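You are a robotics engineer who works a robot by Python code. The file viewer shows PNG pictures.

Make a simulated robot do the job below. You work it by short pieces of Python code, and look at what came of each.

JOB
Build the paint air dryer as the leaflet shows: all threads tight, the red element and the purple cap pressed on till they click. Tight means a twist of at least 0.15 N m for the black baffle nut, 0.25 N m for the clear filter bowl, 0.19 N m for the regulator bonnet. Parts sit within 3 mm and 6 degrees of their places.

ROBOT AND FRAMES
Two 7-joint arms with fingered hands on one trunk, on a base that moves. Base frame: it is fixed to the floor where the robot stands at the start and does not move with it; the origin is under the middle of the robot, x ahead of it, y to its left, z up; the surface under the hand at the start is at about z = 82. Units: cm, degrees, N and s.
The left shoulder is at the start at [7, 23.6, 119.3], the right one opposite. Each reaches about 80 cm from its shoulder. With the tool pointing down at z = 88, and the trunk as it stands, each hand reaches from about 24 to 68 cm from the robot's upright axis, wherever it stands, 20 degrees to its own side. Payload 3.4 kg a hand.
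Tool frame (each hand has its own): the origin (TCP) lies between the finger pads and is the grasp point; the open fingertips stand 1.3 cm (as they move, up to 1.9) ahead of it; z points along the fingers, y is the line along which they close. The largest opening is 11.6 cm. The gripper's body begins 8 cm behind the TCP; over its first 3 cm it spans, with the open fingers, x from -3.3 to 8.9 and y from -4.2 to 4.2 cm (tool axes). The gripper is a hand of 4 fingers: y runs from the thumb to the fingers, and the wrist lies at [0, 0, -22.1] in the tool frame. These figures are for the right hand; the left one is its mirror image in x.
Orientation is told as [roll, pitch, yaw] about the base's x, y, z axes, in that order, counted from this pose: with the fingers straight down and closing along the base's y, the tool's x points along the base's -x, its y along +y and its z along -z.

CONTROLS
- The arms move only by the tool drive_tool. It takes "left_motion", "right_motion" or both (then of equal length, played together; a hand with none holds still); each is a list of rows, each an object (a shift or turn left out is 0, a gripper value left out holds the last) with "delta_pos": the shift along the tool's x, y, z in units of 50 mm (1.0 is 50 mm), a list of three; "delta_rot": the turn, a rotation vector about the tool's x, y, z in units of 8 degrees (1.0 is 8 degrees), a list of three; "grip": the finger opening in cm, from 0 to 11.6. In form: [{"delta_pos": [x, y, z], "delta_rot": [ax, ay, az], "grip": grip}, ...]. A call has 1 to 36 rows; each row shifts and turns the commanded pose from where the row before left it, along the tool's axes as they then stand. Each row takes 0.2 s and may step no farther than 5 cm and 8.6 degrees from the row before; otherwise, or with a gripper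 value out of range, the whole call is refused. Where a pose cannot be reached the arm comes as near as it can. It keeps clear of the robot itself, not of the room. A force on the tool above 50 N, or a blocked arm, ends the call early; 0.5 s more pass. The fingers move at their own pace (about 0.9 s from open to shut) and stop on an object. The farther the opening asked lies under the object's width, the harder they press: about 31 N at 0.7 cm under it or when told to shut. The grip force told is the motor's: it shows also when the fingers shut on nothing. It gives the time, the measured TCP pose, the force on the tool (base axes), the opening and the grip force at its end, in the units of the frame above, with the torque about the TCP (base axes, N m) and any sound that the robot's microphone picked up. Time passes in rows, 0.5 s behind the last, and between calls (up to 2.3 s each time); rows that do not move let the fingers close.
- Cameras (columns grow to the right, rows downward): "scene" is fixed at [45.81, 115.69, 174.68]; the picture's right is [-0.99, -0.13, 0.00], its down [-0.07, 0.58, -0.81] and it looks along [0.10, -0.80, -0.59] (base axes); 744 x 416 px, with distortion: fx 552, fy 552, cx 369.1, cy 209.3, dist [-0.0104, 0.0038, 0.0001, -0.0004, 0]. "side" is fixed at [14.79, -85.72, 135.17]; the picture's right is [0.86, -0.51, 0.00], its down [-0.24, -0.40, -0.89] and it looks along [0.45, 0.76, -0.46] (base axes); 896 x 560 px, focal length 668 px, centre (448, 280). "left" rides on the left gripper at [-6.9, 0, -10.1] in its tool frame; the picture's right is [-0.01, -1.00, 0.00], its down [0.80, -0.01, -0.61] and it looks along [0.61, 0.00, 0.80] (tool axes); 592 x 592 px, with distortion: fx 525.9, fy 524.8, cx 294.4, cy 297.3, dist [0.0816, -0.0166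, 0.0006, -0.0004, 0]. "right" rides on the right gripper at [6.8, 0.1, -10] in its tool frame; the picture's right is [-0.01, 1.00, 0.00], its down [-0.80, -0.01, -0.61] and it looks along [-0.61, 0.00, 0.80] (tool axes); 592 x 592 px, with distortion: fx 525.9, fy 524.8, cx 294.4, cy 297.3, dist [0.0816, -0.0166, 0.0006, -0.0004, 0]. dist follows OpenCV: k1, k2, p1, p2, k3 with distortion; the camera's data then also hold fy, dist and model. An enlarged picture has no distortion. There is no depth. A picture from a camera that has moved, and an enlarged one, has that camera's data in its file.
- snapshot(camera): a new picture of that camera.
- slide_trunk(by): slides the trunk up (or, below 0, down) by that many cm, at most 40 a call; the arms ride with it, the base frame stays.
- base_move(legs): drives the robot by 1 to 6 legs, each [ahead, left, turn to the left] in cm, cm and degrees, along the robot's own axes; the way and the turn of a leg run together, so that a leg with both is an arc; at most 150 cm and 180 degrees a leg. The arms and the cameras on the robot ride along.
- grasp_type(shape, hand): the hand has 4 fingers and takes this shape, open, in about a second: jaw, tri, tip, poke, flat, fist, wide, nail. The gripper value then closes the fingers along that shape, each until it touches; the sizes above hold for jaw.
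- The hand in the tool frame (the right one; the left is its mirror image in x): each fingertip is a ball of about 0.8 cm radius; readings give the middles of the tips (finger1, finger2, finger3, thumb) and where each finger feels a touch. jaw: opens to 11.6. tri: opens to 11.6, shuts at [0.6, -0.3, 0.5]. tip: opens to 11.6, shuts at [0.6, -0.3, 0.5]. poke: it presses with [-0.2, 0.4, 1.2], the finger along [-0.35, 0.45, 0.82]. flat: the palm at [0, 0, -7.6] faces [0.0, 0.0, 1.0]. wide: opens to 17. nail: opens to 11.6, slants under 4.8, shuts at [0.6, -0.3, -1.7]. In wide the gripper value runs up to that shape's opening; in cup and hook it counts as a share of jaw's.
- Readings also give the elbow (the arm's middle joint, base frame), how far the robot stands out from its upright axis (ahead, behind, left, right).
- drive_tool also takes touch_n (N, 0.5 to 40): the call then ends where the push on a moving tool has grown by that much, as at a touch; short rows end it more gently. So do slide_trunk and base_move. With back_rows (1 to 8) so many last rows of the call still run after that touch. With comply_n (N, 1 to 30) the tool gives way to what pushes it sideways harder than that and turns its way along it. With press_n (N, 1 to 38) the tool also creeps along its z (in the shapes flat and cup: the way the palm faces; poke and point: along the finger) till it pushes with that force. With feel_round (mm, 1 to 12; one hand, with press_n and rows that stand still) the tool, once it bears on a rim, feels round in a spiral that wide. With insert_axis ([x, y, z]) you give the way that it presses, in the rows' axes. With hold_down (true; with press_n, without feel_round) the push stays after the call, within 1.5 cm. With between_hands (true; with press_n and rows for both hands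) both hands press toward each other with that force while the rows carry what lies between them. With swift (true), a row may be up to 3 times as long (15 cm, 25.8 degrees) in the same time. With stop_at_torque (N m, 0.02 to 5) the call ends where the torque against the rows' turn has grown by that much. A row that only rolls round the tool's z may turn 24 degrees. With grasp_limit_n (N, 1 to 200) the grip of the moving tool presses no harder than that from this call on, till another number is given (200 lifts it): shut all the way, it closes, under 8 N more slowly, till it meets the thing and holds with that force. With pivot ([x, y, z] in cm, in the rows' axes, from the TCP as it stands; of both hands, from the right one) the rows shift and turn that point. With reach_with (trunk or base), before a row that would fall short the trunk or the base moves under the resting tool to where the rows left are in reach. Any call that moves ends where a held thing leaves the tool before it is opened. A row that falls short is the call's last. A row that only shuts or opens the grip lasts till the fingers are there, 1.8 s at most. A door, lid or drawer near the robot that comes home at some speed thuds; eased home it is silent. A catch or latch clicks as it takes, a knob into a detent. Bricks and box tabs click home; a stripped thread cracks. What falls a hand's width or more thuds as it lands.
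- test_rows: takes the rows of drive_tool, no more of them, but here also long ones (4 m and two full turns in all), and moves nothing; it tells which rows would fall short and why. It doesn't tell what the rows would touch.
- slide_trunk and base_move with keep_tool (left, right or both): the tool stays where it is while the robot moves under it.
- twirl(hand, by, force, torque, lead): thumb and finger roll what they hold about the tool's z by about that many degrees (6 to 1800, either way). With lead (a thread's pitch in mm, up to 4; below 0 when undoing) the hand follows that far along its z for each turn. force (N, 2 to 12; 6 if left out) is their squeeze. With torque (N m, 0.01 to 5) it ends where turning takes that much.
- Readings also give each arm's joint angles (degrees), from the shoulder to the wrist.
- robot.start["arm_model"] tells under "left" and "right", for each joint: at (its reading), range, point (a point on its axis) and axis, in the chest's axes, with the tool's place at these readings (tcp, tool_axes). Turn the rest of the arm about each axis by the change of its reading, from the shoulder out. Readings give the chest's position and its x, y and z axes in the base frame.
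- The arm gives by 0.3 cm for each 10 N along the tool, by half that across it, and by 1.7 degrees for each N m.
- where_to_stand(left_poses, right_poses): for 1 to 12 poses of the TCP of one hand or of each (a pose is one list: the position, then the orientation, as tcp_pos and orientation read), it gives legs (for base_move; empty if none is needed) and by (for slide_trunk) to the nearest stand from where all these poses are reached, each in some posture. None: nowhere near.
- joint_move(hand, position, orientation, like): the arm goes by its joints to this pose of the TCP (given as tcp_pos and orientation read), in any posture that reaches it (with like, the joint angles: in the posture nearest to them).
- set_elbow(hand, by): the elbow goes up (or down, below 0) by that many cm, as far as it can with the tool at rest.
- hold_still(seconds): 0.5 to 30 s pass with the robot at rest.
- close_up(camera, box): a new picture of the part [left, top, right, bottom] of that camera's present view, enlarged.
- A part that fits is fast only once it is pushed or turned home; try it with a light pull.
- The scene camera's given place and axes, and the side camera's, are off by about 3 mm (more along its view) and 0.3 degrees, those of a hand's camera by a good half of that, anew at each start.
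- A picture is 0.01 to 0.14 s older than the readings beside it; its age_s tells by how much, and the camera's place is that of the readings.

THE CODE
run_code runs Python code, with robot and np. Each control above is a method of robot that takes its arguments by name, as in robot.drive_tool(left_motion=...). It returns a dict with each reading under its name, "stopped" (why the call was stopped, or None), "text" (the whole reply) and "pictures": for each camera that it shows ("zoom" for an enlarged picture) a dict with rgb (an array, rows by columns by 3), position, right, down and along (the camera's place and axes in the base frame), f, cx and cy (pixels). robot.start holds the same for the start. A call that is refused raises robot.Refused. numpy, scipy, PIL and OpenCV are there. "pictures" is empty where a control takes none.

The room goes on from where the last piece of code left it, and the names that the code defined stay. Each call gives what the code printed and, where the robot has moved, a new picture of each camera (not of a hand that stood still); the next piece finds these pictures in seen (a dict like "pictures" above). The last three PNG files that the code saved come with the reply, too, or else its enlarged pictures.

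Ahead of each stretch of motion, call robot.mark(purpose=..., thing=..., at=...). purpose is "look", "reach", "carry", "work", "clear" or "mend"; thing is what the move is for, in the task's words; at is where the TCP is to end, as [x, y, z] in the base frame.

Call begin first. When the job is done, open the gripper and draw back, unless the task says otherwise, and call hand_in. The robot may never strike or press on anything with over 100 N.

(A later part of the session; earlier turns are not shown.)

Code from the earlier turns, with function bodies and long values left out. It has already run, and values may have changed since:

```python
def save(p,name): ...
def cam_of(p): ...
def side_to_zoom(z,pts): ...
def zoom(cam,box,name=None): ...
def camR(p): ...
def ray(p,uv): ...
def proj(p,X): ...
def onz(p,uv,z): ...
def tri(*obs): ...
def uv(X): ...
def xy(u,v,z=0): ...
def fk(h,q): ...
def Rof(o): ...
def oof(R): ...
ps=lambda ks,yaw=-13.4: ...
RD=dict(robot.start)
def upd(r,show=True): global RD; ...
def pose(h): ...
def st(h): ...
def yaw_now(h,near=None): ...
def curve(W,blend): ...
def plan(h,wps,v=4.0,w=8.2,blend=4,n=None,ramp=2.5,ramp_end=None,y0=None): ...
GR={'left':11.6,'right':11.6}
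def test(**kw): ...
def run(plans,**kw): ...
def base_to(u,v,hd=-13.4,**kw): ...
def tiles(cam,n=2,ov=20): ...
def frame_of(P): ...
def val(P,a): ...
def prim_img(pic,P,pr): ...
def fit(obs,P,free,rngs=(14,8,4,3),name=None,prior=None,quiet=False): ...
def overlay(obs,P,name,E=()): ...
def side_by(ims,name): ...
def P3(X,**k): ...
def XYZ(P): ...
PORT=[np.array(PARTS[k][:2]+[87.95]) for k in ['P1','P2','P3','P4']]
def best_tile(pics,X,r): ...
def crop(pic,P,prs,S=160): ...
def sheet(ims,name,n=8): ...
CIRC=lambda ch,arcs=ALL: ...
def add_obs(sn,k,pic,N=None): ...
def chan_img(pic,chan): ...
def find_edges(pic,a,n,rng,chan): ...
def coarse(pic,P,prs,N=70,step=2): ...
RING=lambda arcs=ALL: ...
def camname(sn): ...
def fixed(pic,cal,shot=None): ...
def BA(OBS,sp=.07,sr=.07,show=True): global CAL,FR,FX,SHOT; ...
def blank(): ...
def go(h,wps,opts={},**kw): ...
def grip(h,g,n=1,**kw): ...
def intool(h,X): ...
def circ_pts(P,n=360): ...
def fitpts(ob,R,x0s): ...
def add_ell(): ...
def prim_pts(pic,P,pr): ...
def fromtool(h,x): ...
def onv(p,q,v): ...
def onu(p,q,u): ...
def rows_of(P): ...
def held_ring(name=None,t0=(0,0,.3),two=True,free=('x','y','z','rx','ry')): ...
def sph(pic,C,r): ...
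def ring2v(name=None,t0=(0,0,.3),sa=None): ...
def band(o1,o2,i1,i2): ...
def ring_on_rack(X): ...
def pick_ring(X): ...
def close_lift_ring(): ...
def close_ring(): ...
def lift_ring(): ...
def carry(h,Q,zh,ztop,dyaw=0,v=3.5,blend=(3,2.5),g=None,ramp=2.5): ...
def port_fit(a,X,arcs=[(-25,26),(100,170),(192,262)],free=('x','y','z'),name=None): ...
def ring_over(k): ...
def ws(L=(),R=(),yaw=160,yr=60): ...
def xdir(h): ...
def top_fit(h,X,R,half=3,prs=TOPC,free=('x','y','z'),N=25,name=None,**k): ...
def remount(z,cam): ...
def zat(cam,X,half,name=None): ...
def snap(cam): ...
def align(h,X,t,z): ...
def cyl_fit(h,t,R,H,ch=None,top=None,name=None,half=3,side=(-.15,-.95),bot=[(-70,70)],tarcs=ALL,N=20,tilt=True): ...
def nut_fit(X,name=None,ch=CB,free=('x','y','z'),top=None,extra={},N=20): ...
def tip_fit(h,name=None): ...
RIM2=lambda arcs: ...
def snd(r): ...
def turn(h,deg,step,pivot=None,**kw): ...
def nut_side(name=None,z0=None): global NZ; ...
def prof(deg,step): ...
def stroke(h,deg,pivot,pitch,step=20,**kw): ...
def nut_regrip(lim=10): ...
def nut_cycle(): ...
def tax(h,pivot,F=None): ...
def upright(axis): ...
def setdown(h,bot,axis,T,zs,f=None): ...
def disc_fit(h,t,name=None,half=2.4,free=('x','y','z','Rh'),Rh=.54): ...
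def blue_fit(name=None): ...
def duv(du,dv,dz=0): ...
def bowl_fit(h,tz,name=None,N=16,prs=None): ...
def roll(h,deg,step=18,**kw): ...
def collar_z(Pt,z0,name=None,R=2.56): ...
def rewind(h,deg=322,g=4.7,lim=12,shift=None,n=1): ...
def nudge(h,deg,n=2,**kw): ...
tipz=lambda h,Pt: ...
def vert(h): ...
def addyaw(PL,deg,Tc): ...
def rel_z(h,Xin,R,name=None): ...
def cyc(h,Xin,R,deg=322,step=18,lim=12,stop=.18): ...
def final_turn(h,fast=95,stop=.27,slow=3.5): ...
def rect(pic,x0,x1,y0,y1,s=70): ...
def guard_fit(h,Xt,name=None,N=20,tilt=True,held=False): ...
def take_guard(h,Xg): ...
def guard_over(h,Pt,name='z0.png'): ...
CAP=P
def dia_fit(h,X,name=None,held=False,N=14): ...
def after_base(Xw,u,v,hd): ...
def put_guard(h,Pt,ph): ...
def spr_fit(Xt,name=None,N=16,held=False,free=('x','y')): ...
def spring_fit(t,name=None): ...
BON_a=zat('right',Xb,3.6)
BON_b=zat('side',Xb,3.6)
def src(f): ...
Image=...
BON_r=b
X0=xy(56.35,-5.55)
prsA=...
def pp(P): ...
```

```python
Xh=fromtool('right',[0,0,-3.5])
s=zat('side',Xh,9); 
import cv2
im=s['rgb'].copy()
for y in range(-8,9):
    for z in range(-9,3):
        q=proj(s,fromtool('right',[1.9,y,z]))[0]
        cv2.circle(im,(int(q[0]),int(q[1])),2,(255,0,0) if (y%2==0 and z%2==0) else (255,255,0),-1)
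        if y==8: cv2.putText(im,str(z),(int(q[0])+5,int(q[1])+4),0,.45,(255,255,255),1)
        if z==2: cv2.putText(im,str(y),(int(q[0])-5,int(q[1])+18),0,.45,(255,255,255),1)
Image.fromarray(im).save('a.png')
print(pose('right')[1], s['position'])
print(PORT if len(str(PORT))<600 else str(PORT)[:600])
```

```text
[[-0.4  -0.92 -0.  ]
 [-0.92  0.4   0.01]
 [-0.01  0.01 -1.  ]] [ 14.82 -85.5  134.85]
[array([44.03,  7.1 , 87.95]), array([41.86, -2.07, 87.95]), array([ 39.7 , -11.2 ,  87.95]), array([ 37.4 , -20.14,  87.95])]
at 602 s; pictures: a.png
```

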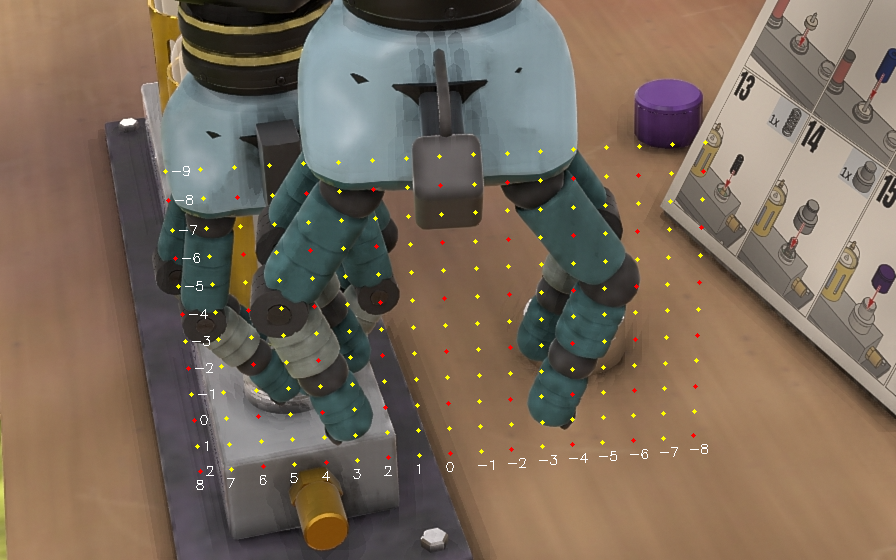

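```python
print(CAP if not isinstance(CAP,dict) else {k:v for k,v in CAP.items() if not k.startswith('_')})
Xc0=xy(68.55,15.27);Xc0[2]=84.75
s1=zat('side',Xc0+[0,0,-1],4);s2=zat('scene',Xc0+[0,0,-1],4)
prsC=[(('circ','Rt',0,[(100,260)]),None),(('circ','R',lambda P:-P['H'],[(-70,70)]),None),(('side','R',-.5,-2.2,(1,-1)),None)]
for nm,pic in (('a',s1),('b',s2)):
    P=P3(Xc0,R=2.08,Rt=1.95,H=2.6)
    P=coarse(pic,P,prsC,N=30)
    P=fit([(pic,prsC)],P,['x','y','R','Rt','H'],rngs=(10,6,3),name=nm+'.png')
    pp(P)
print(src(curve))
```

```text
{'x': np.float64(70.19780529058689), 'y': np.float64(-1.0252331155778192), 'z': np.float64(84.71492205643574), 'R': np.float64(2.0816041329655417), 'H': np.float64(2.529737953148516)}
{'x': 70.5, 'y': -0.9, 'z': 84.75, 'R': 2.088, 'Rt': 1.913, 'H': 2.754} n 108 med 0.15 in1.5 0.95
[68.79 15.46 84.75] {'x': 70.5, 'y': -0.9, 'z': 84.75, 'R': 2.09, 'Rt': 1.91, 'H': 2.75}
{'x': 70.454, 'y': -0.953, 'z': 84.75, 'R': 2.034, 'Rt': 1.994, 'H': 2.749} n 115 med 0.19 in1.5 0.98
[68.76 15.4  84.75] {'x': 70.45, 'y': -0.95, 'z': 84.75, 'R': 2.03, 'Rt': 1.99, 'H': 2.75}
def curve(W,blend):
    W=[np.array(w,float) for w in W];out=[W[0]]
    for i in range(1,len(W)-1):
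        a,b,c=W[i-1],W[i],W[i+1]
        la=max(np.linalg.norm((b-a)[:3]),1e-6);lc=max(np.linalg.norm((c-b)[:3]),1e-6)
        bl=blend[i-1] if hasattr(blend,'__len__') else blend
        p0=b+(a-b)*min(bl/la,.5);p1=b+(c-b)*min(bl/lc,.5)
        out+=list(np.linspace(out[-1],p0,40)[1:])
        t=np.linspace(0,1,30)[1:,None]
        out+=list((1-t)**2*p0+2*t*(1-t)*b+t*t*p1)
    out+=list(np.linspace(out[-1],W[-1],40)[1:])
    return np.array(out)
at 602 s; pictures: a.png, b.png
```

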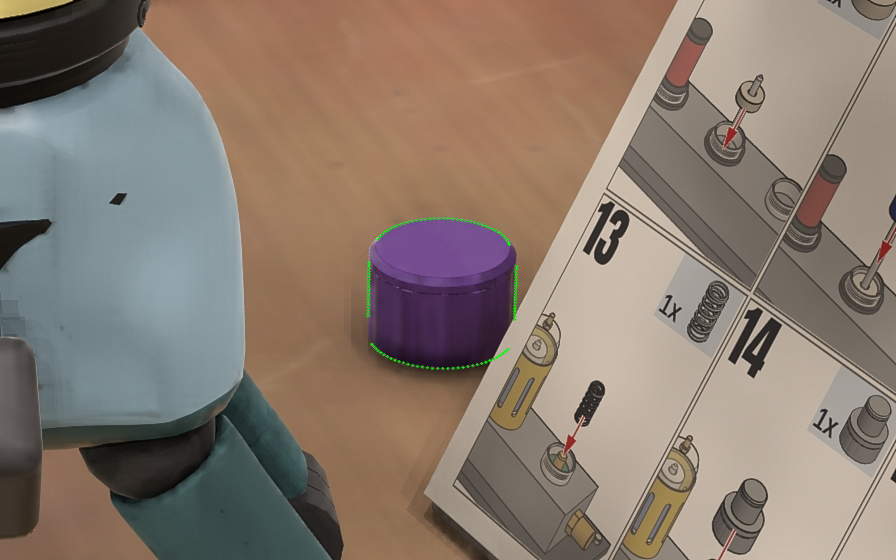

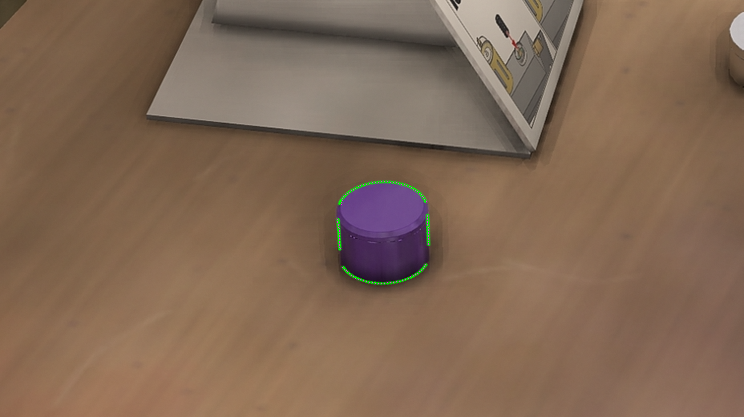

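```python
p=pose('left')[0]
Q=p+duv(0.03,-0.1,-0.12)
robot.mark(purpose='carry',thing='spring',at=[float(x) for x in Q])
R_=pose('left')[1]
d=R_.T@(Q-p)/5
r=upd(robot.drive_tool(left_motion=[dict(delta_pos=[float(x) for x in d/2])]*2,touch_n=2.0)); st('left')
robot.mark(purpose='clear',thing='spring',at=[float(x) for x in Q])
r=upd(robot.drive_tool(left_motion=[dict(delta_pos=[0,0,0],grip=3.0)])); GR['left']=3.0; st('left')
X=xy(41.42,-11.57);X[2]=89
a=zat('left',X,4); save(a,'a.png')
b=zat('right',X,4); save(b,'b.png')
```

```text
left t 602.9 p [ 37.01 -22.57  90.19] uv [ 41.23 -13.38] o [0.1, 0.0, 76.2] F [0.0, 0.4, 0.9] T [-0.01, -0.02, 0.01] open 1.28 4.9 q [81.0, -6.6, -92.3, 75.7, 81.4, -86.5, -57.1] stopped stopped in row 2 (left hand): the force on the tool changed by as much as was asked; the commanded pose now lies on the row's line, as far along as the tool got
left t 604.4 p [ 36.93 -22.52  90.17] uv [ 41.14 -13.35] o [0.1, 0.0, 76.2] F [-0.6, -0.3, -0.2] T [0.0, 0.0, -0.01] open 2.79 0.1 q [80.9, -6.5, -92.3, 76.0, 81.3, -86.4, -56.9] stopped None
at 604 s; pictures: scene, left, side, a.png, b.png
```

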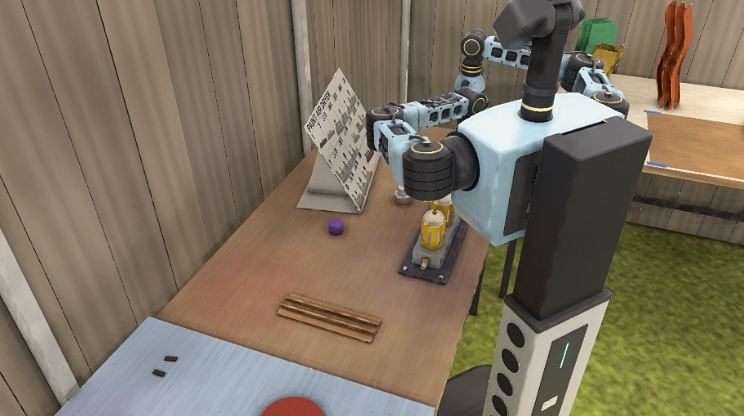

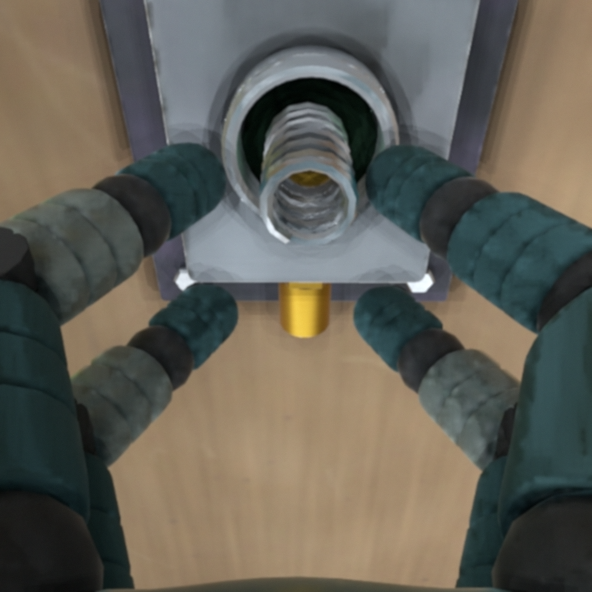

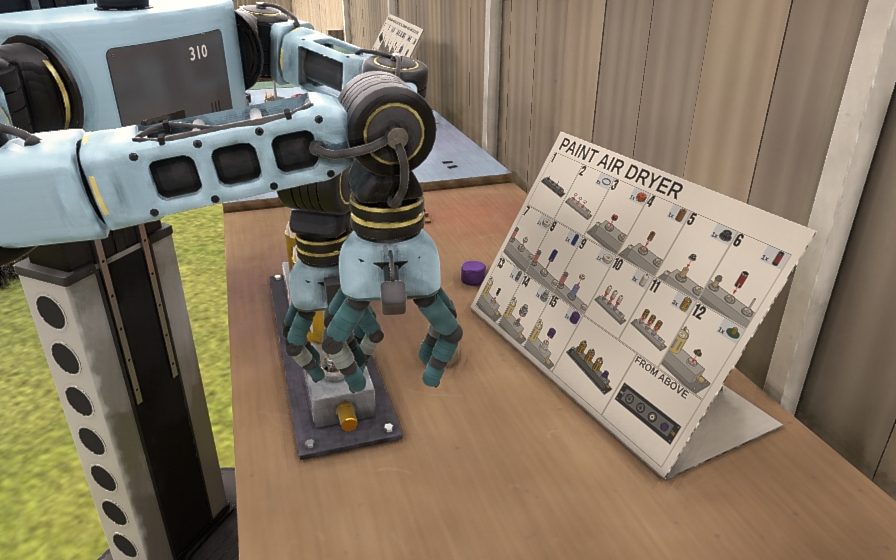

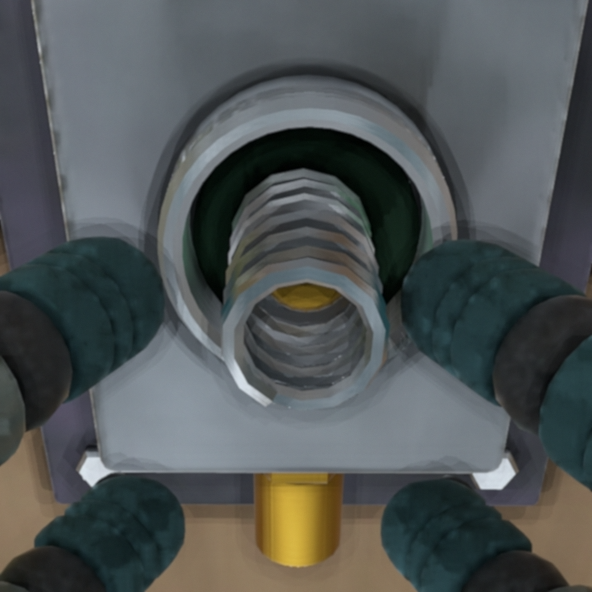

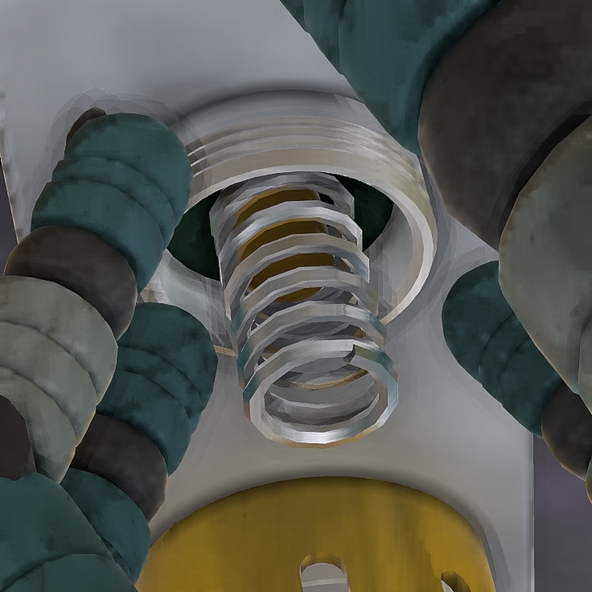

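```python
def W3(u,v,z):
    X=np.array(xy(u,v),float);X[2]=z;return X
pL=pose('left')[0];pR=pose('right')[0]
CAPX=W3(68.7,15.4,84.75);BONX=W3(56.32,-5.58,86.5)
PLl=plan('left',[([pL[0],pL[1],100.3],0),(W3(58,10,99),0,3.0),(W3(68.7,15.4,93),0,5.2),(W3(68.7,15.4,84.2),0)],v=3.5,blend=[3,7,3.5],ramp=2.5,ramp_end=4)
PLr=plan('right',[(W3(56.32,-5.58,95.5),9,4.2),(W3(56.32,-5.58,85.95),9)],v=2.6,blend=[4],ramp=2.5,ramp_end=4)
k=len(PLl)-len(PLr);print(len(PLl),len(PLr),k)
PLr=[PLr[0]]*k+PLr
print([round(float(np.linalg.norm((a[0]-b[0])[:2])),1) for a,b in zip(PLl,PLr)])
# leaflet edge clearance of left knuckles
E0=W3(64.7,6.2,82);E1=W3(79,8.4,108.5);E2=W3(83.8,9.5,82)
def segd(p,a,b):
    t=np.clip((p-a)@(b-a)/((b-a)@(b-a)),0,1);return np.linalg.norm(p-a-t*(b-a))
pts=[(x,y,z) for x in(-1.9,1.9) for y,z in((5.3,-3.9),(-5.3,-3.9),(3.4,.5),(-3.4,.5),(3.5,-9),(-3.5,-9))]+[(3,0,-15),(3,0,-22)]
print([round(min(min(segd(p+R_@np.array(q),E0,E1),segd(p+R_@np.array(q),E0,E2)) for q in pts),1) for p,R_,g in PLl])
print(test(left=PLl,right=PLr))
```

```text
22 19 3
[17.4, 17.4, 17.4, 17.4, 17.3, 18.3, 18.8, 19.2, 19.8, 20.3, 20.9, 21.5, 21.9, 22.2, 22.3, 22.3, 23.2, 24.3, 24.4, 24.4, 24.4, 24.4]
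[np.float64(27.9), np.float64(28.1), np.float64(28.7), np.float64(30.0), np.float64(30.9), np.float64(28.7), np.float64(25.9), np.float64(23.1), np.float64(20.4), np.float64(17.9), np.float64(15.6), np.float64(13.6), np.float64(11.5), np.float64(9.1), np.float64(6.8), np.float64(5.3), np.float64(5.2), np.float64(6.1), np.float64(6.1), np.float64(6.2), np.float64(6.3), np.float64(6.2)]
every row is in reach
left fingertips at the last pose, as now bent (base frame): [[68.7, 1.4, 83.7], [67.8, -2.3, 83.7], [72.2, -3.4, 83.7], [73.1, 0.3, 83.7]]
right fingertips at the last pose, as now bent (base frame): [[49.9, -19.3, 85.6], [50.9, -15.7, 85.5], [57.3, -17.3, 85.5], [56.3, -21.0, 85.6]]
at 604 s; pictures: scene, side
```

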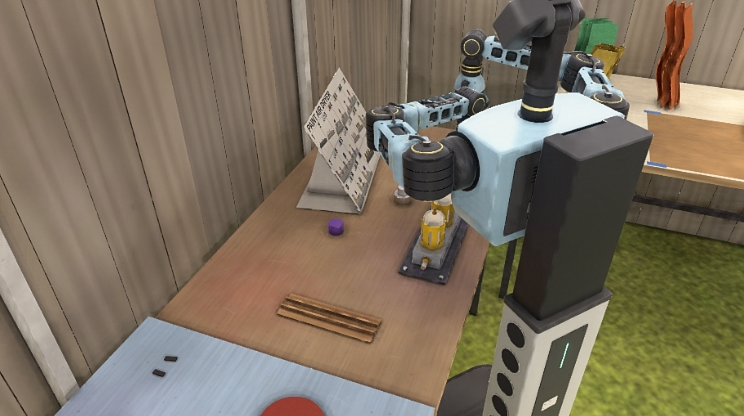

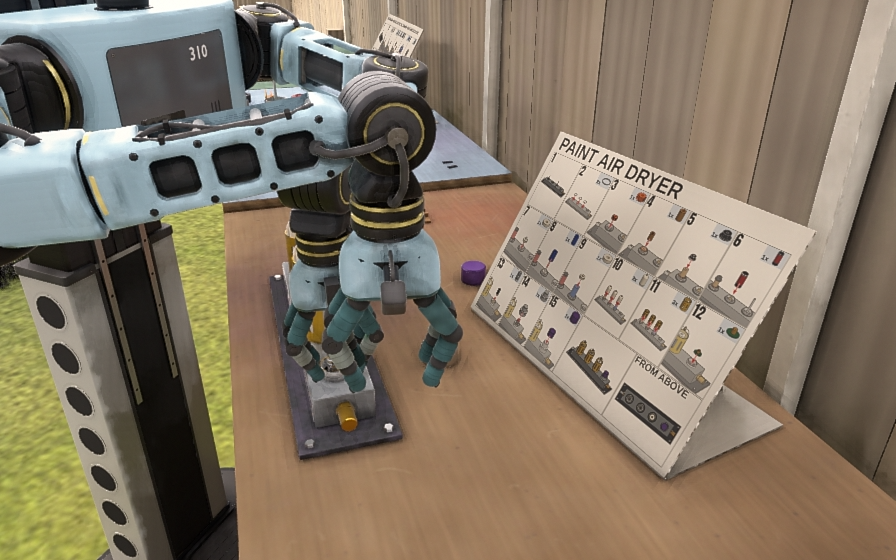

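```python
robot.mark(purpose='reach',thing='regulator bonnet (right hand) and purple cap (left hand)',at=[float(x) for x in PLr[-1][0]])
r=run({'left':PLl,'right':PLr})
a=zat('right',BONX+[0,0,-1.5],4.5)
P=P3(BONX,R=2.5,Rt=1.43,Rs=1.58,hs=2.18,H=4.35)
prsB=[(('circ','Rt',0,[(60,300)]),None),(('circ','R',lambda P:-P['hs'],[(-60,60)]),None),(('circ','R',lambda P:-P['H'],[(-50,50)]),None)]
P=coarse(a,P,prsB[:2],N=40);P=fit([(a,prsB)],P,['x','y','z'],rngs=(12,6,3),name='a.png');pp(P);print(intool('right',XYZ(P)));PBn=P
b=zat('left',CAPX+[0,0,-1],4)
prsC=[(('circ','Rt',0,[(60,300)]),None),(('circ','R',lambda P:-P['H'],[(-50,50)]),None)]
P=P3(CAPX,R=2.07,Rt=1.92,H=2.65)
P=coarse(b,P,prsC,N=40);P=fit([(b,prsC)],P,['x','y','z'],rngs=(12,6,3),name='b.png');pp(P);print(intool('left',XYZ(P)));PCp=P
```

```text
left t 610.0 p [70.6  -0.89 84.06] uv [68.88 15.5 ] o [0.1, 0.1, 76.2] F [-0.7, 0.8, 0.1] T [0.05, 0.03, 0.04] open 5.05 0.0 q [69.8, 65.1, -88.9, 110.3, 75.8, -76.6, -93.1] stopped None
   err [ 0.2   0.05 -0.14] rows 21
right t 610.0 p [ 53.64 -18.39  86.16] uv [56.44 -5.46] o [0.2, 0.0, 75.2] F [-0.2, 0.8, -0.4] T [0.01, 0.0, 0.02] open 4.24 0.0 q [75.9, 6.1, -90.9, 75.1, 77.1, -84.2, -149.5] stopped None
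   err [0.15 0.09 0.21] rows 21
{'x': 53.515, 'y': -18.319, 'z': 86.48, 'R': 2.5, 'Rt': 1.43, 'Rs': 1.58, 'hs': 2.18, 'H': 4.35} n 114 med 0.26 in1.5 0.82
[56.3  -5.42 86.48] {'x': 53.51, 'y': -18.32, 'z': 86.48, 'R': 2.5, 'Rt': 1.43, 'Rs': 1.58, 'hs': 2.18, 'H': 4.35}
[-0.04  0.14 -0.32]
{'x': 70.294, 'y': -0.873, 'z': 84.814, 'R': 2.07, 'Rt': 1.92, 'H': 2.65} n 69 med 0.74 in1.5 0.74
[68.58 15.44 84.81] {'x': 70.29, 'y': -0.87, 'z': 84.81, 'R': 2.07, 'Rt': 1.92, 'H': 2.65}
[ 0.06  0.3  -0.75]
at 610 s; pictures: scene, right, left, side, a.png, b.png
```

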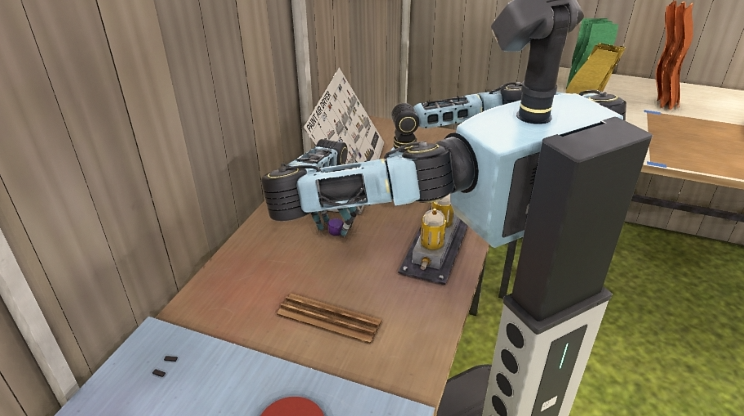

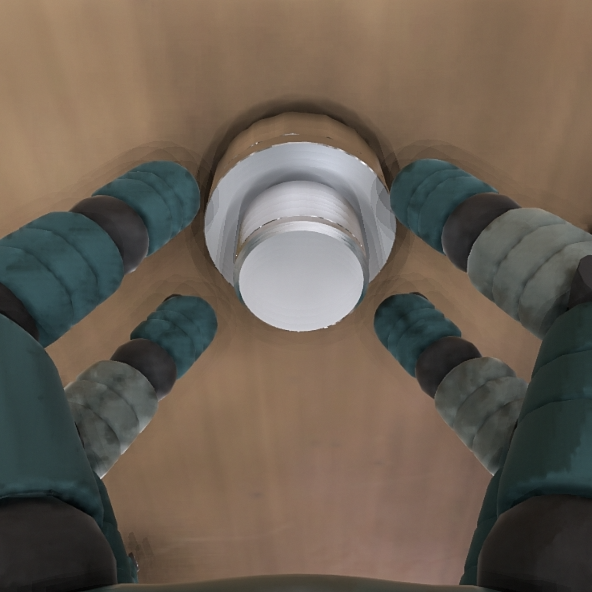

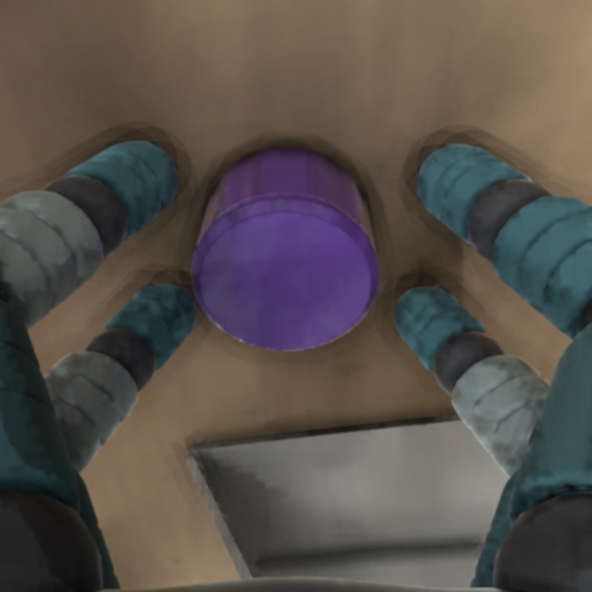

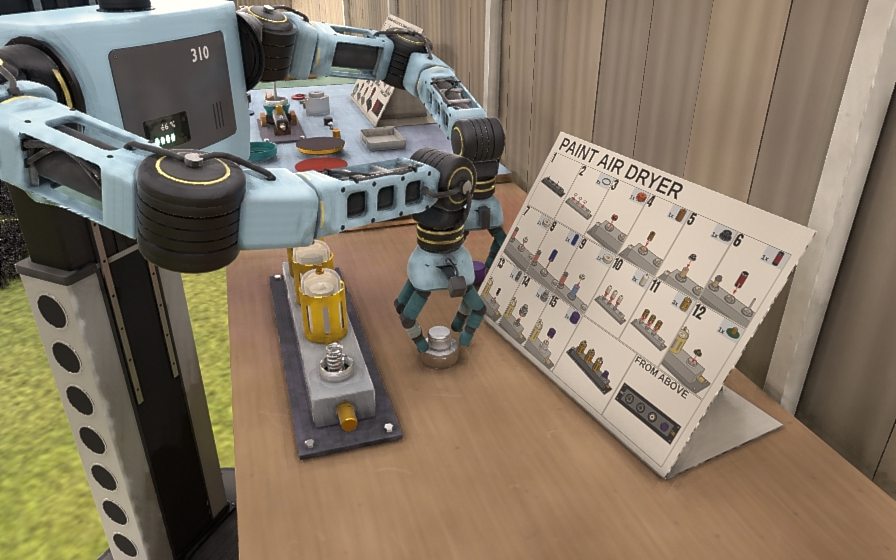

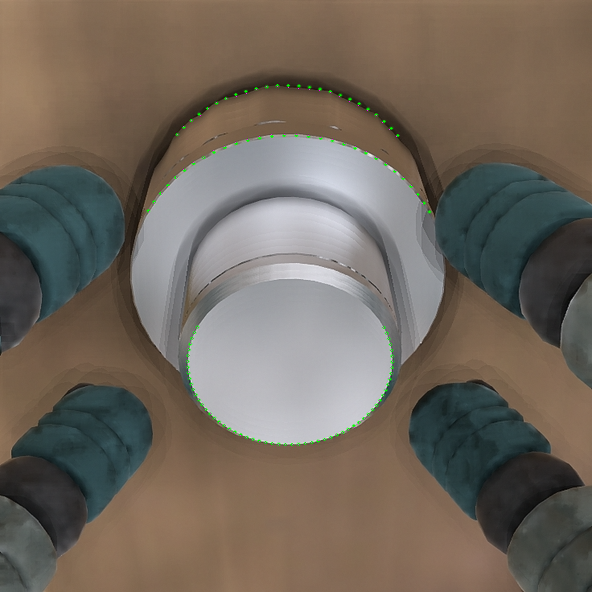

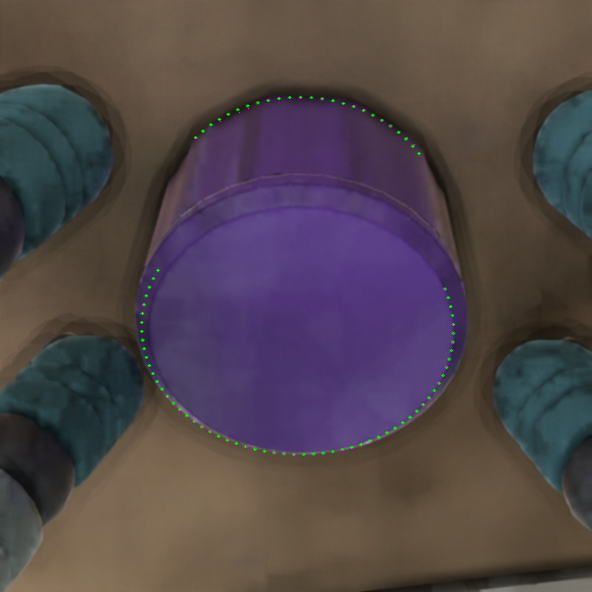

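```python
dR=np.array([-0.04,0.14,0.2]);dL=np.array([0.04,0.25,-0.05])
robot.mark(purpose='reach',thing='regulator bonnet (right hand) and purple cap (left hand)',at=[float(x) for x in fromtool('right',dR)])
Z3=dict(delta_pos=[0,0,0])
r=upd(robot.drive_tool(right_motion=[dict(delta_pos=[float(x) for x in dR/5]),dict(delta_pos=[0,0,0],grip=0),Z3],left_motion=[dict(delta_pos=[float(x) for x in dL/5]),dict(delta_pos=[0,0,0],grip=0),Z3],grasp_limit_n=12))
GR['left']=0;GR['right']=0
st('left');st('right');print(r.get('left_touch'),r.get('right_touch'));print(RD['left_fingertips'],RD['right_fingertips'])
def bon_fit(name='a.png',tilt=False,t=(0,0,-.55)):
    X=fromtool('right',t);a=zat('right',X+[0,0,-1.5],4.5)
    P=P3(X,R=2.5,Rt=1.43,Rs=1.58,hs=2.18,H=4.35,rx=0,ry=0)
    prs=[(('circ','Rt',0,[(40,320)]),None),(('circ','R',lambda P:-P['hs'],[(-45,45)]),None),(('circ','R',lambda P:-P['H'],[(-50,50)]),None)]
    P=coarse(a,P,prs[:2],N=20);P=fit([(a,prs)],P,['x','y','z']+(['rx','ry'] if tilt else []),rngs=(10,6,3),name=name);pp(P)
    Xt,Rm=frame_of(P);print(' top in tool',intool('right',Xt),'foot',intool('right',Xt-4.35*Rm[:,2]),uv(Xt-4.35*Rm[:,2]));return P
PBn=bon_fit()
b=zat('left',CAPX+[0,0,-1],4);save(b,'b.png')
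```

```text
left t 612.5 p [70.26 -0.9  84.2 ] uv [68.56 15.41] o [0.1, 0.1, 76.2] F [0.1, -0.4, 0.2] T [-0.01, 0.0, 0.0] open 1.95 9.0 q [69.7, 65.0, -88.9, 110.8, 75.6, -76.8, -92.5] stopped None
right t 612.5 p [ 53.54 -18.35  85.86] uv [56.33 -5.44] o [0.2, 0.0, 75.2] F [-1.1, 0.2, -0.3] T [0.0, 0.0, 0.03] open 0.79 8.5 q [75.6, 6.3, -91.0, 75.5, 76.8, -84.0, -149.2] stopped None
[[-1.48, 1.32, 0.74], [1.53, 1.51, 0.45], [1.59, -1.53, 0.35], [-1.44, -1.14, 0.68]] [[1.6, 1.09, 0.35], [-1.39, 0.62, 0.38], [-1.35, -0.23, 0.37], [1.48, -0.75, 0.3]]
[[-1.83, 1.41, 0.32], [1.84, 1.86, 0.46], [1.84, -1.96, 0.45], [-1.91, -1.31, 0.27]] [[1.88, 1.32, 0.4], [-1.91, 0.8, 0.28], [-1.9, -0.62, 0.31], [1.86, -1.09, 0.36]]
{'x': 53.392, 'y': -18.461, 'z': 86.494, 'R': 2.5, 'Rt': 1.43, 'Rs': 1.58, 'hs': 2.18, 'H': 4.35, 'rx': 0.0, 'ry': 0.0} n 98 med 0.51 in1.5 0.81
[56.22 -5.59 86.49] {'x': 53.39, 'y': -18.46, 'z': 86.49, 'R': 2.5, 'Rt': 1.43, 'Rs': 1.58, 'hs': 2.18, 'H': 4.35, 'rx': 0.0, 'ry': 0.0}
 top in tool [ 0.15  0.12 -0.63] foot [0.15 0.1  3.72] [56.22 -5.59 82.14]
at 612 s; pictures: scene, right, left, side, a.png, b.png
```

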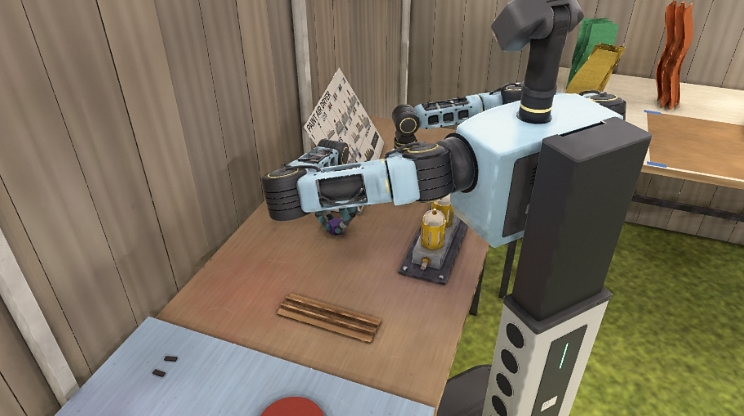

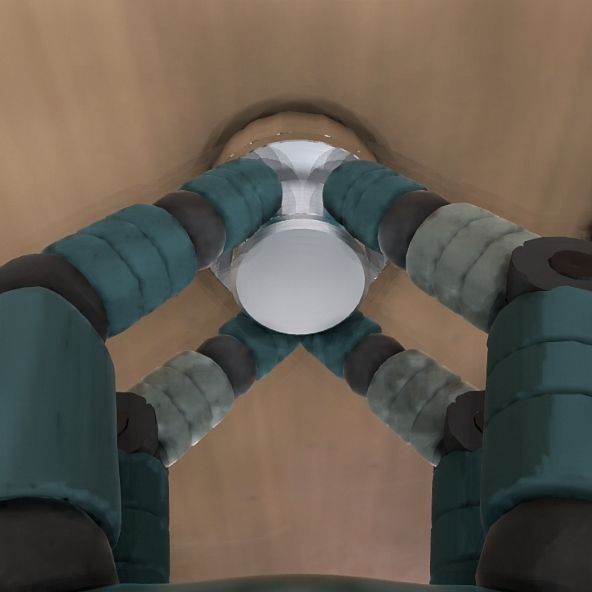

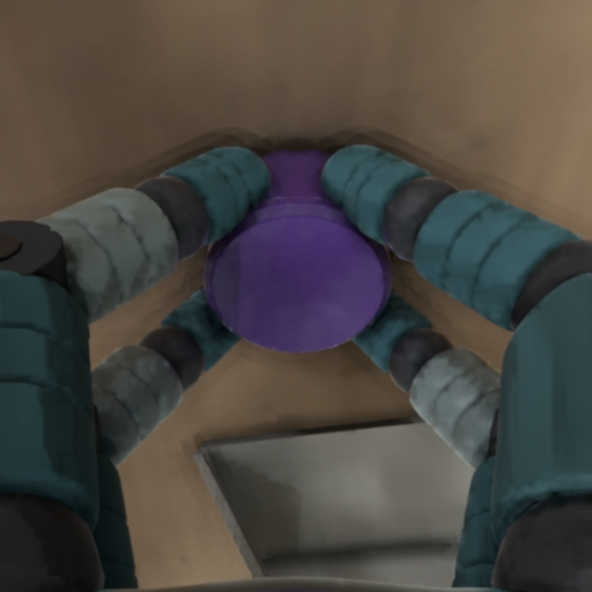

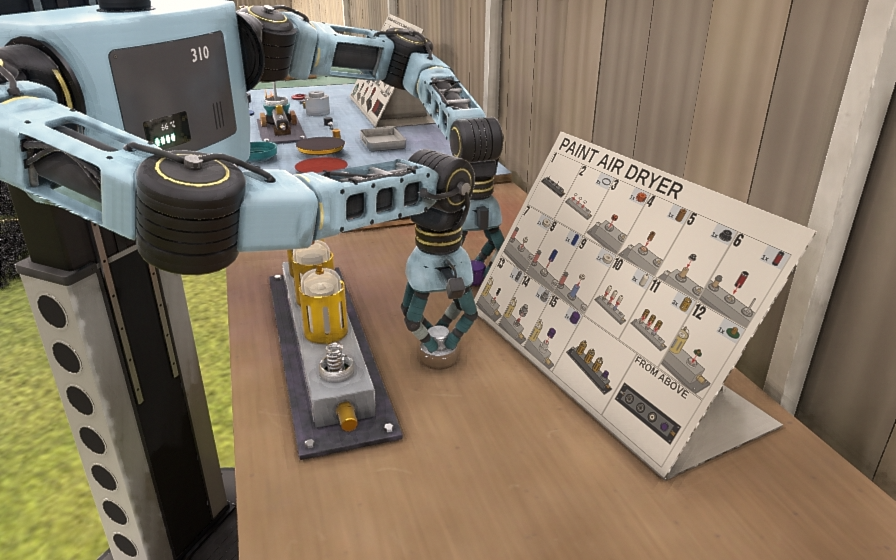

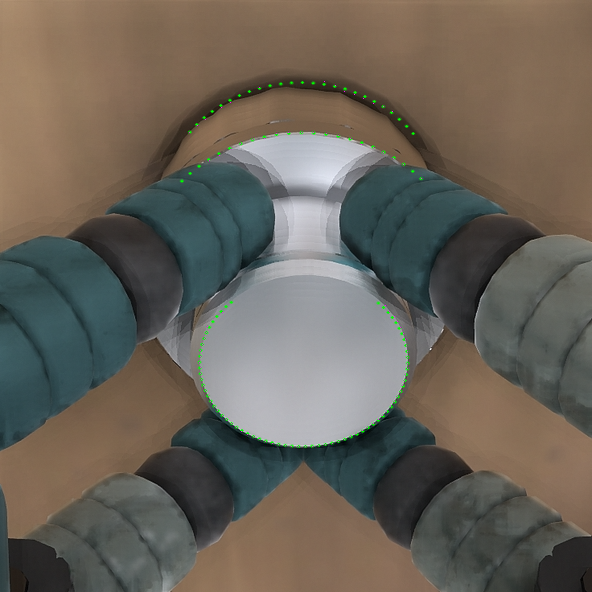

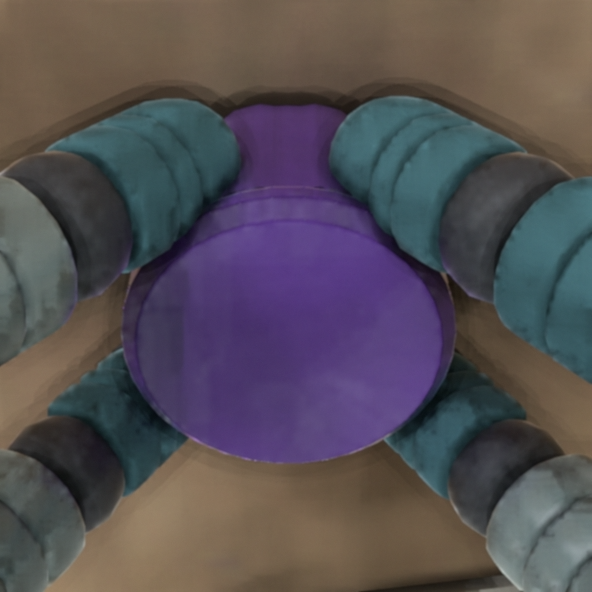

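```python
P4X=W3(41.43,-11.55,88.3)
pL=pose('left')[0];pR=pose('right')[0]
TB_=np.array([0.15,0.12,-0.63])
Q=align('right',P4X,TB_[:2],95.1)
PLr=plan('right',[([pR[0],pR[1],97.0],0),([Q[0],Q[1],97.0],0),(Q,0)],v=2.8,blend=[4,1.5],ramp=3,ramp_end=3.5)
n=len(PLr)-1
PLl=plan('left',[([pL[0],pL[1],93],0),(W3(62,13,97),0),(W3(56,6,98),0)],v=2.8,blend=[3.5,4],ramp=3,ramp_end=3.5,n=n)
print(n,[round(float(np.linalg.norm((a[0]-b[0])[:2])),1) for a,b in zip(PLl,PLr)])
print([tuple(np.round(uv(p[0]),1).tolist()+[round(float(p[0][2]),1)]) for p in PLr])
print([round(float(min(min(segd(p+R_@np.array(q),E0,E1),segd(p+R_@np.array(q),E0,E2)) for q in pts)),1) for p,R_,g in PLl])
t=test(left=PLl,right=PLr);print(t)
if t.startswith('every'):
    robot.mark(purpose='carry',thing='regulator bonnet',at=[float(x) for x in Q])
    r=run({'left':PLl,'right':PLr})
    print(r.get('left_touch'),r.get('right_touch'))
    PBn=bon_fit(t=TB_)
    s=zat('side',P4X+[0,0,3],5);save(s,'b.png')
    b=zat('left',P4X+[0,0,3],5);save(b,'c.png')
```

```text
13 [24.2, 24.2, 24.2, 24.2, 24.1, 23.8, 24.1, 24.4, 24.5, 24.3, 24.1, 23.9, 23.0, 22.6]
[(56.3, -5.4, 85.9, 85.9), (56.3, -5.4, 86.3, 86.3), (56.3, -5.4, 87.7, 87.7), (56.3, -5.4, 90.0, 90.0), (56.3, -5.4, 92.8, 92.8), (55.8, -5.7, 95.5, 95.5), (53.7, -6.5, 96.9, 96.9), (51.1, -7.5, 97.0, 97.0), (48.6, -8.6, 97.0, 97.0), (46.0, -9.6, 97.0, 97.0), (43.5, -10.6, 97.0, 97.0), (41.8, -11.3, 96.6, 96.6), (41.6, -11.4, 95.5, 95.5), (41.6, -11.4, 95.1, 95.1)]
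[6.2, 6.3, 6.2, 6.1, 6.2, 5.6, 5.5, 6.2, 7.2, 8.5, 10.0, 11.3, 11.8, 12.0]
every row is in reach
left fingertips at the last pose, as now bent (base frame): [[54.9, -5.0, 97.7], [53.5, -8.6, 97.6], [57.3, -9.5, 97.6], [57.5, -5.6, 97.7]]
right fingertips at the last pose, as now bent (base frame): [[35.9, -22.2, 94.6], [37.4, -18.6, 94.7], [38.8, -19.0, 94.7], [38.3, -22.8, 94.6]]
left t 616.0 p [55.61 -7.2  98.11] uv [55.76  5.88] o [0.0, 0.0, 76.2] F [0.2, -0.1, -0.5] T [0.02, -0.01, 0.02] open 1.85 8.6 q [83.3, 44.0, -81.0, 120.2, 87.8, -96.0, -64.1] stopped None
   err [-0.26 -0.06  0.11] rows 13
right t 616.0 p [ 37.7  -20.53  95.05] uv [ 41.43 -11.23] o [-0.1, -0.1, 75.4] F [-0.3, 0.0, -0.8] T [0.03, 0.02, 0.0] open 0.76 12.2 q [79.5, 40.8, -82.9, 118.3, 83.1, -93.8, -142.6] stopped None
   err [-0.08  0.19 -0.05] rows 13
[[-1.56, 1.14, 0.6], [1.56, 1.46, 0.33], [1.54, -1.67, 0.42], [-1.49, -1.17, 0.71]] [[1.32, 1.01, 0.44], [-1.53, 0.47, 0.33], [-1.55, -0.19, 0.28], [1.56, -0.71, 0.32]]
{'x': 37.553, 'y': -20.62, 'z': 95.709, 'R': 2.5, 'Rt': 1.43, 'Rs': 1.58, 'hs': 2.18, 'H': 4.35, 'rx': 0.0, 'ry': 0.0} n 104 med 0.61 in1.5 0.87
[ 41.31 -11.36  95.71] {'x': 37.55, 'y': -20.62, 'z': 95.71, 'R': 2.5, 'Rt': 1.43, 'Rs': 1.58, 'hs': 2.18, 'H': 4.35, 'rx': 0.0, 'ry': 0.0}
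 top in tool [ 0.12  0.12 -0.66] foot [0.13 0.13 3.69] [ 41.31 -11.36  91.36]
at 616 s; pictures: scene, right, left, side, a.png, b.png, c.png
```

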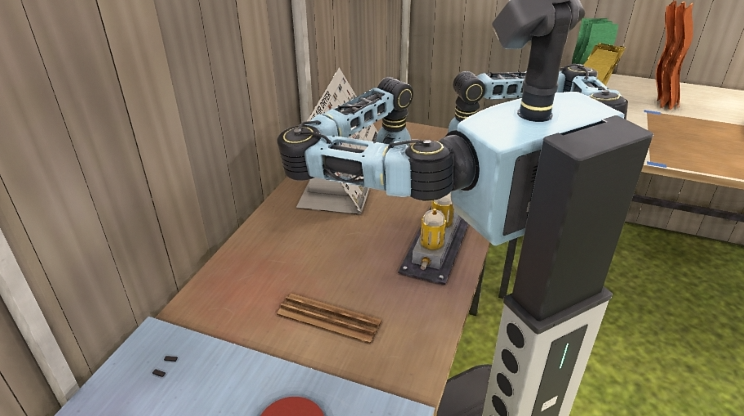

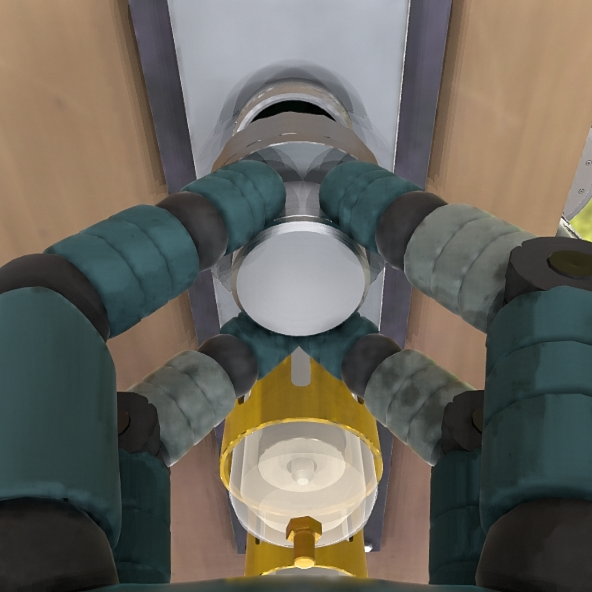

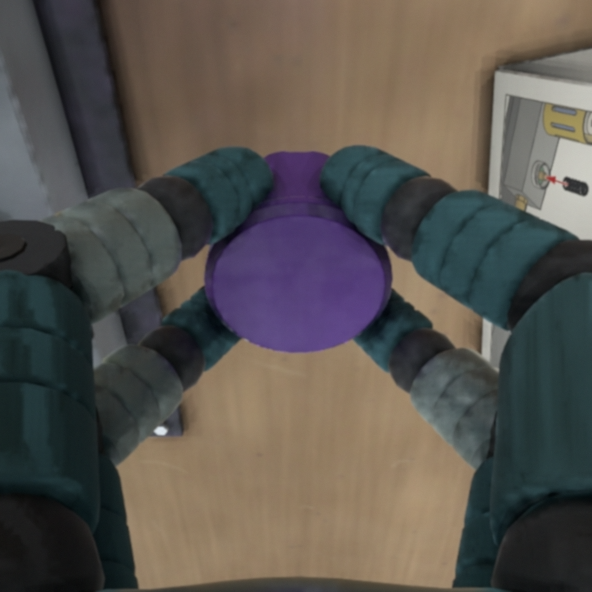

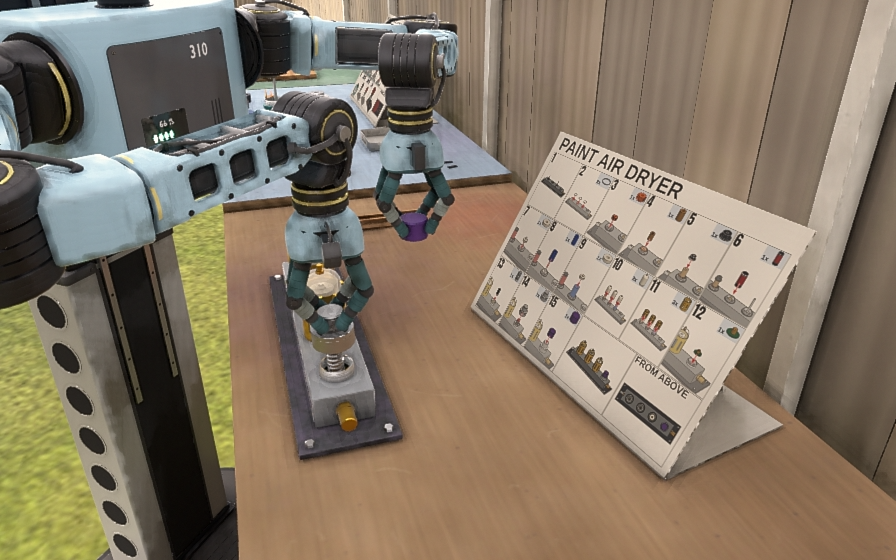

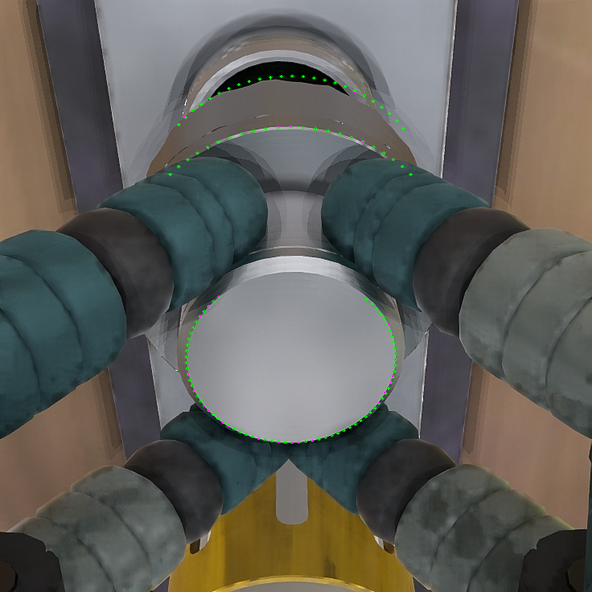

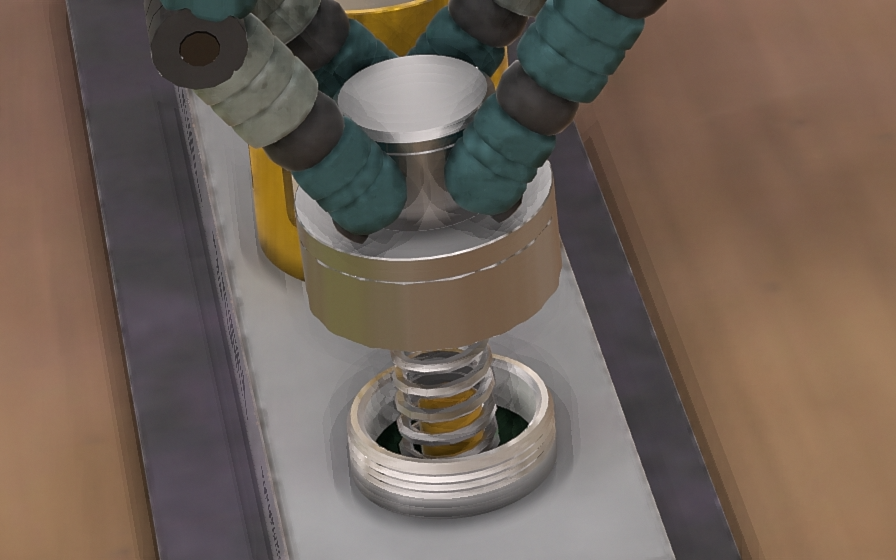

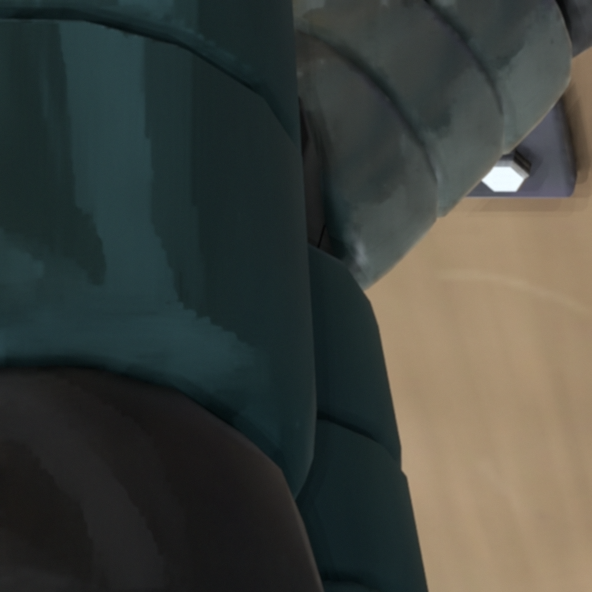

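```python
a=zat('right',P4X+duv(0,-1,0.5),3.2)
s=zat('side',P4X+[0,0,3],5)
prsP=[(('circ','R',0,[(-50,50)]),None),(('circ','Ri',0,[(-35,35)]),None)]
Pp_=P3(P4X,R=2.0,Ri=1.74)
Pp_=coarse(a,Pp_,prsP,N=25);Pp_=fit([(a,prsP)],Pp_,['x','y','R','Ri'],rngs=(8,5,3),name='a.png');pp(Pp_)
prsPs=[(('circ','R',0,[(-150,150)]),None),(('circ','Ri',0,[(-130,130)]),None)]
Ps_=P3(P4X,R=2.0,Ri=1.74)
Ps_=coarse(s,Ps_,prsPs,N=25);Ps_=fit([(s,prsPs)],Ps_,['x','y','R','Ri'],rngs=(8,5,3),name='b.png');pp(Ps_)
prsS=[(('circ','Rt',0,[(110,250)]),None),(('circ','R',lambda P:-P['hs'],[(-75,75)]),None),(('circ','R',lambda P:-P['H'],[(-75,75)]),None),(('side','R',-2.8,-4.1,(1,-1)),None)]
Pb_=P3(XYZ(PBn),R=2.5,Rt=1.43,Rs=1.58,hs=2.18,H=4.3,rx=0,ry=0)
Pb_=coarse(s,Pb_,prsS,N=20);Pb_=fit([(s,prsS)],Pb_,['x','y','rx','ry','H','hs'],rngs=(8,5,3),name='c.png');pp(Pb_)
Xt,Rm=frame_of(Pb_);print('foot',uv(Xt-Pb_['H']*Rm[:,2]))
```

```text
{'x': 37.701, 'y': -20.687, 'z': 88.3, 'R': 1.978, 'Ri': 1.76} n 43 med 0.18 in1.5 1.0
[ 41.47 -11.39  88.3 ] {'x': 37.7, 'y': -20.69, 'z': 88.3, 'R': 1.98, 'Ri': 1.76}
{'x': 37.743, 'y': -20.865, 'z': 88.3, 'R': 1.992, 'Ri': 1.857} n 122 med 0.13 in1.5 0.95
[ 41.55 -11.55  88.3 ] {'x': 37.74, 'y': -20.87, 'z': 88.3, 'R': 1.99, 'Ri': 1.86}
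{'x': 37.583, 'y': -20.822, 'z': 95.709, 'R': 2.5, 'Rt': 1.43, 'Rs': 1.58, 'hs': 2.273, 'H': 4.391, 'rx': 0.665, 'ry': -1.109} n 129 med 0.25 in1.5 0.97
[ 41.39 -11.55  95.71] {'x': 37.58, 'y': -20.82, 'z': 95.71, 'R': 2.5, 'Rt': 1.43, 'Rs': 1.58, 'hs': 2.27, 'H': 4.39, 'rx': 0.66, 'ry': -1.11}
foot [ 41.46 -11.48  91.32]
at 616 s; pictures: a.png, b.png, c.png
```

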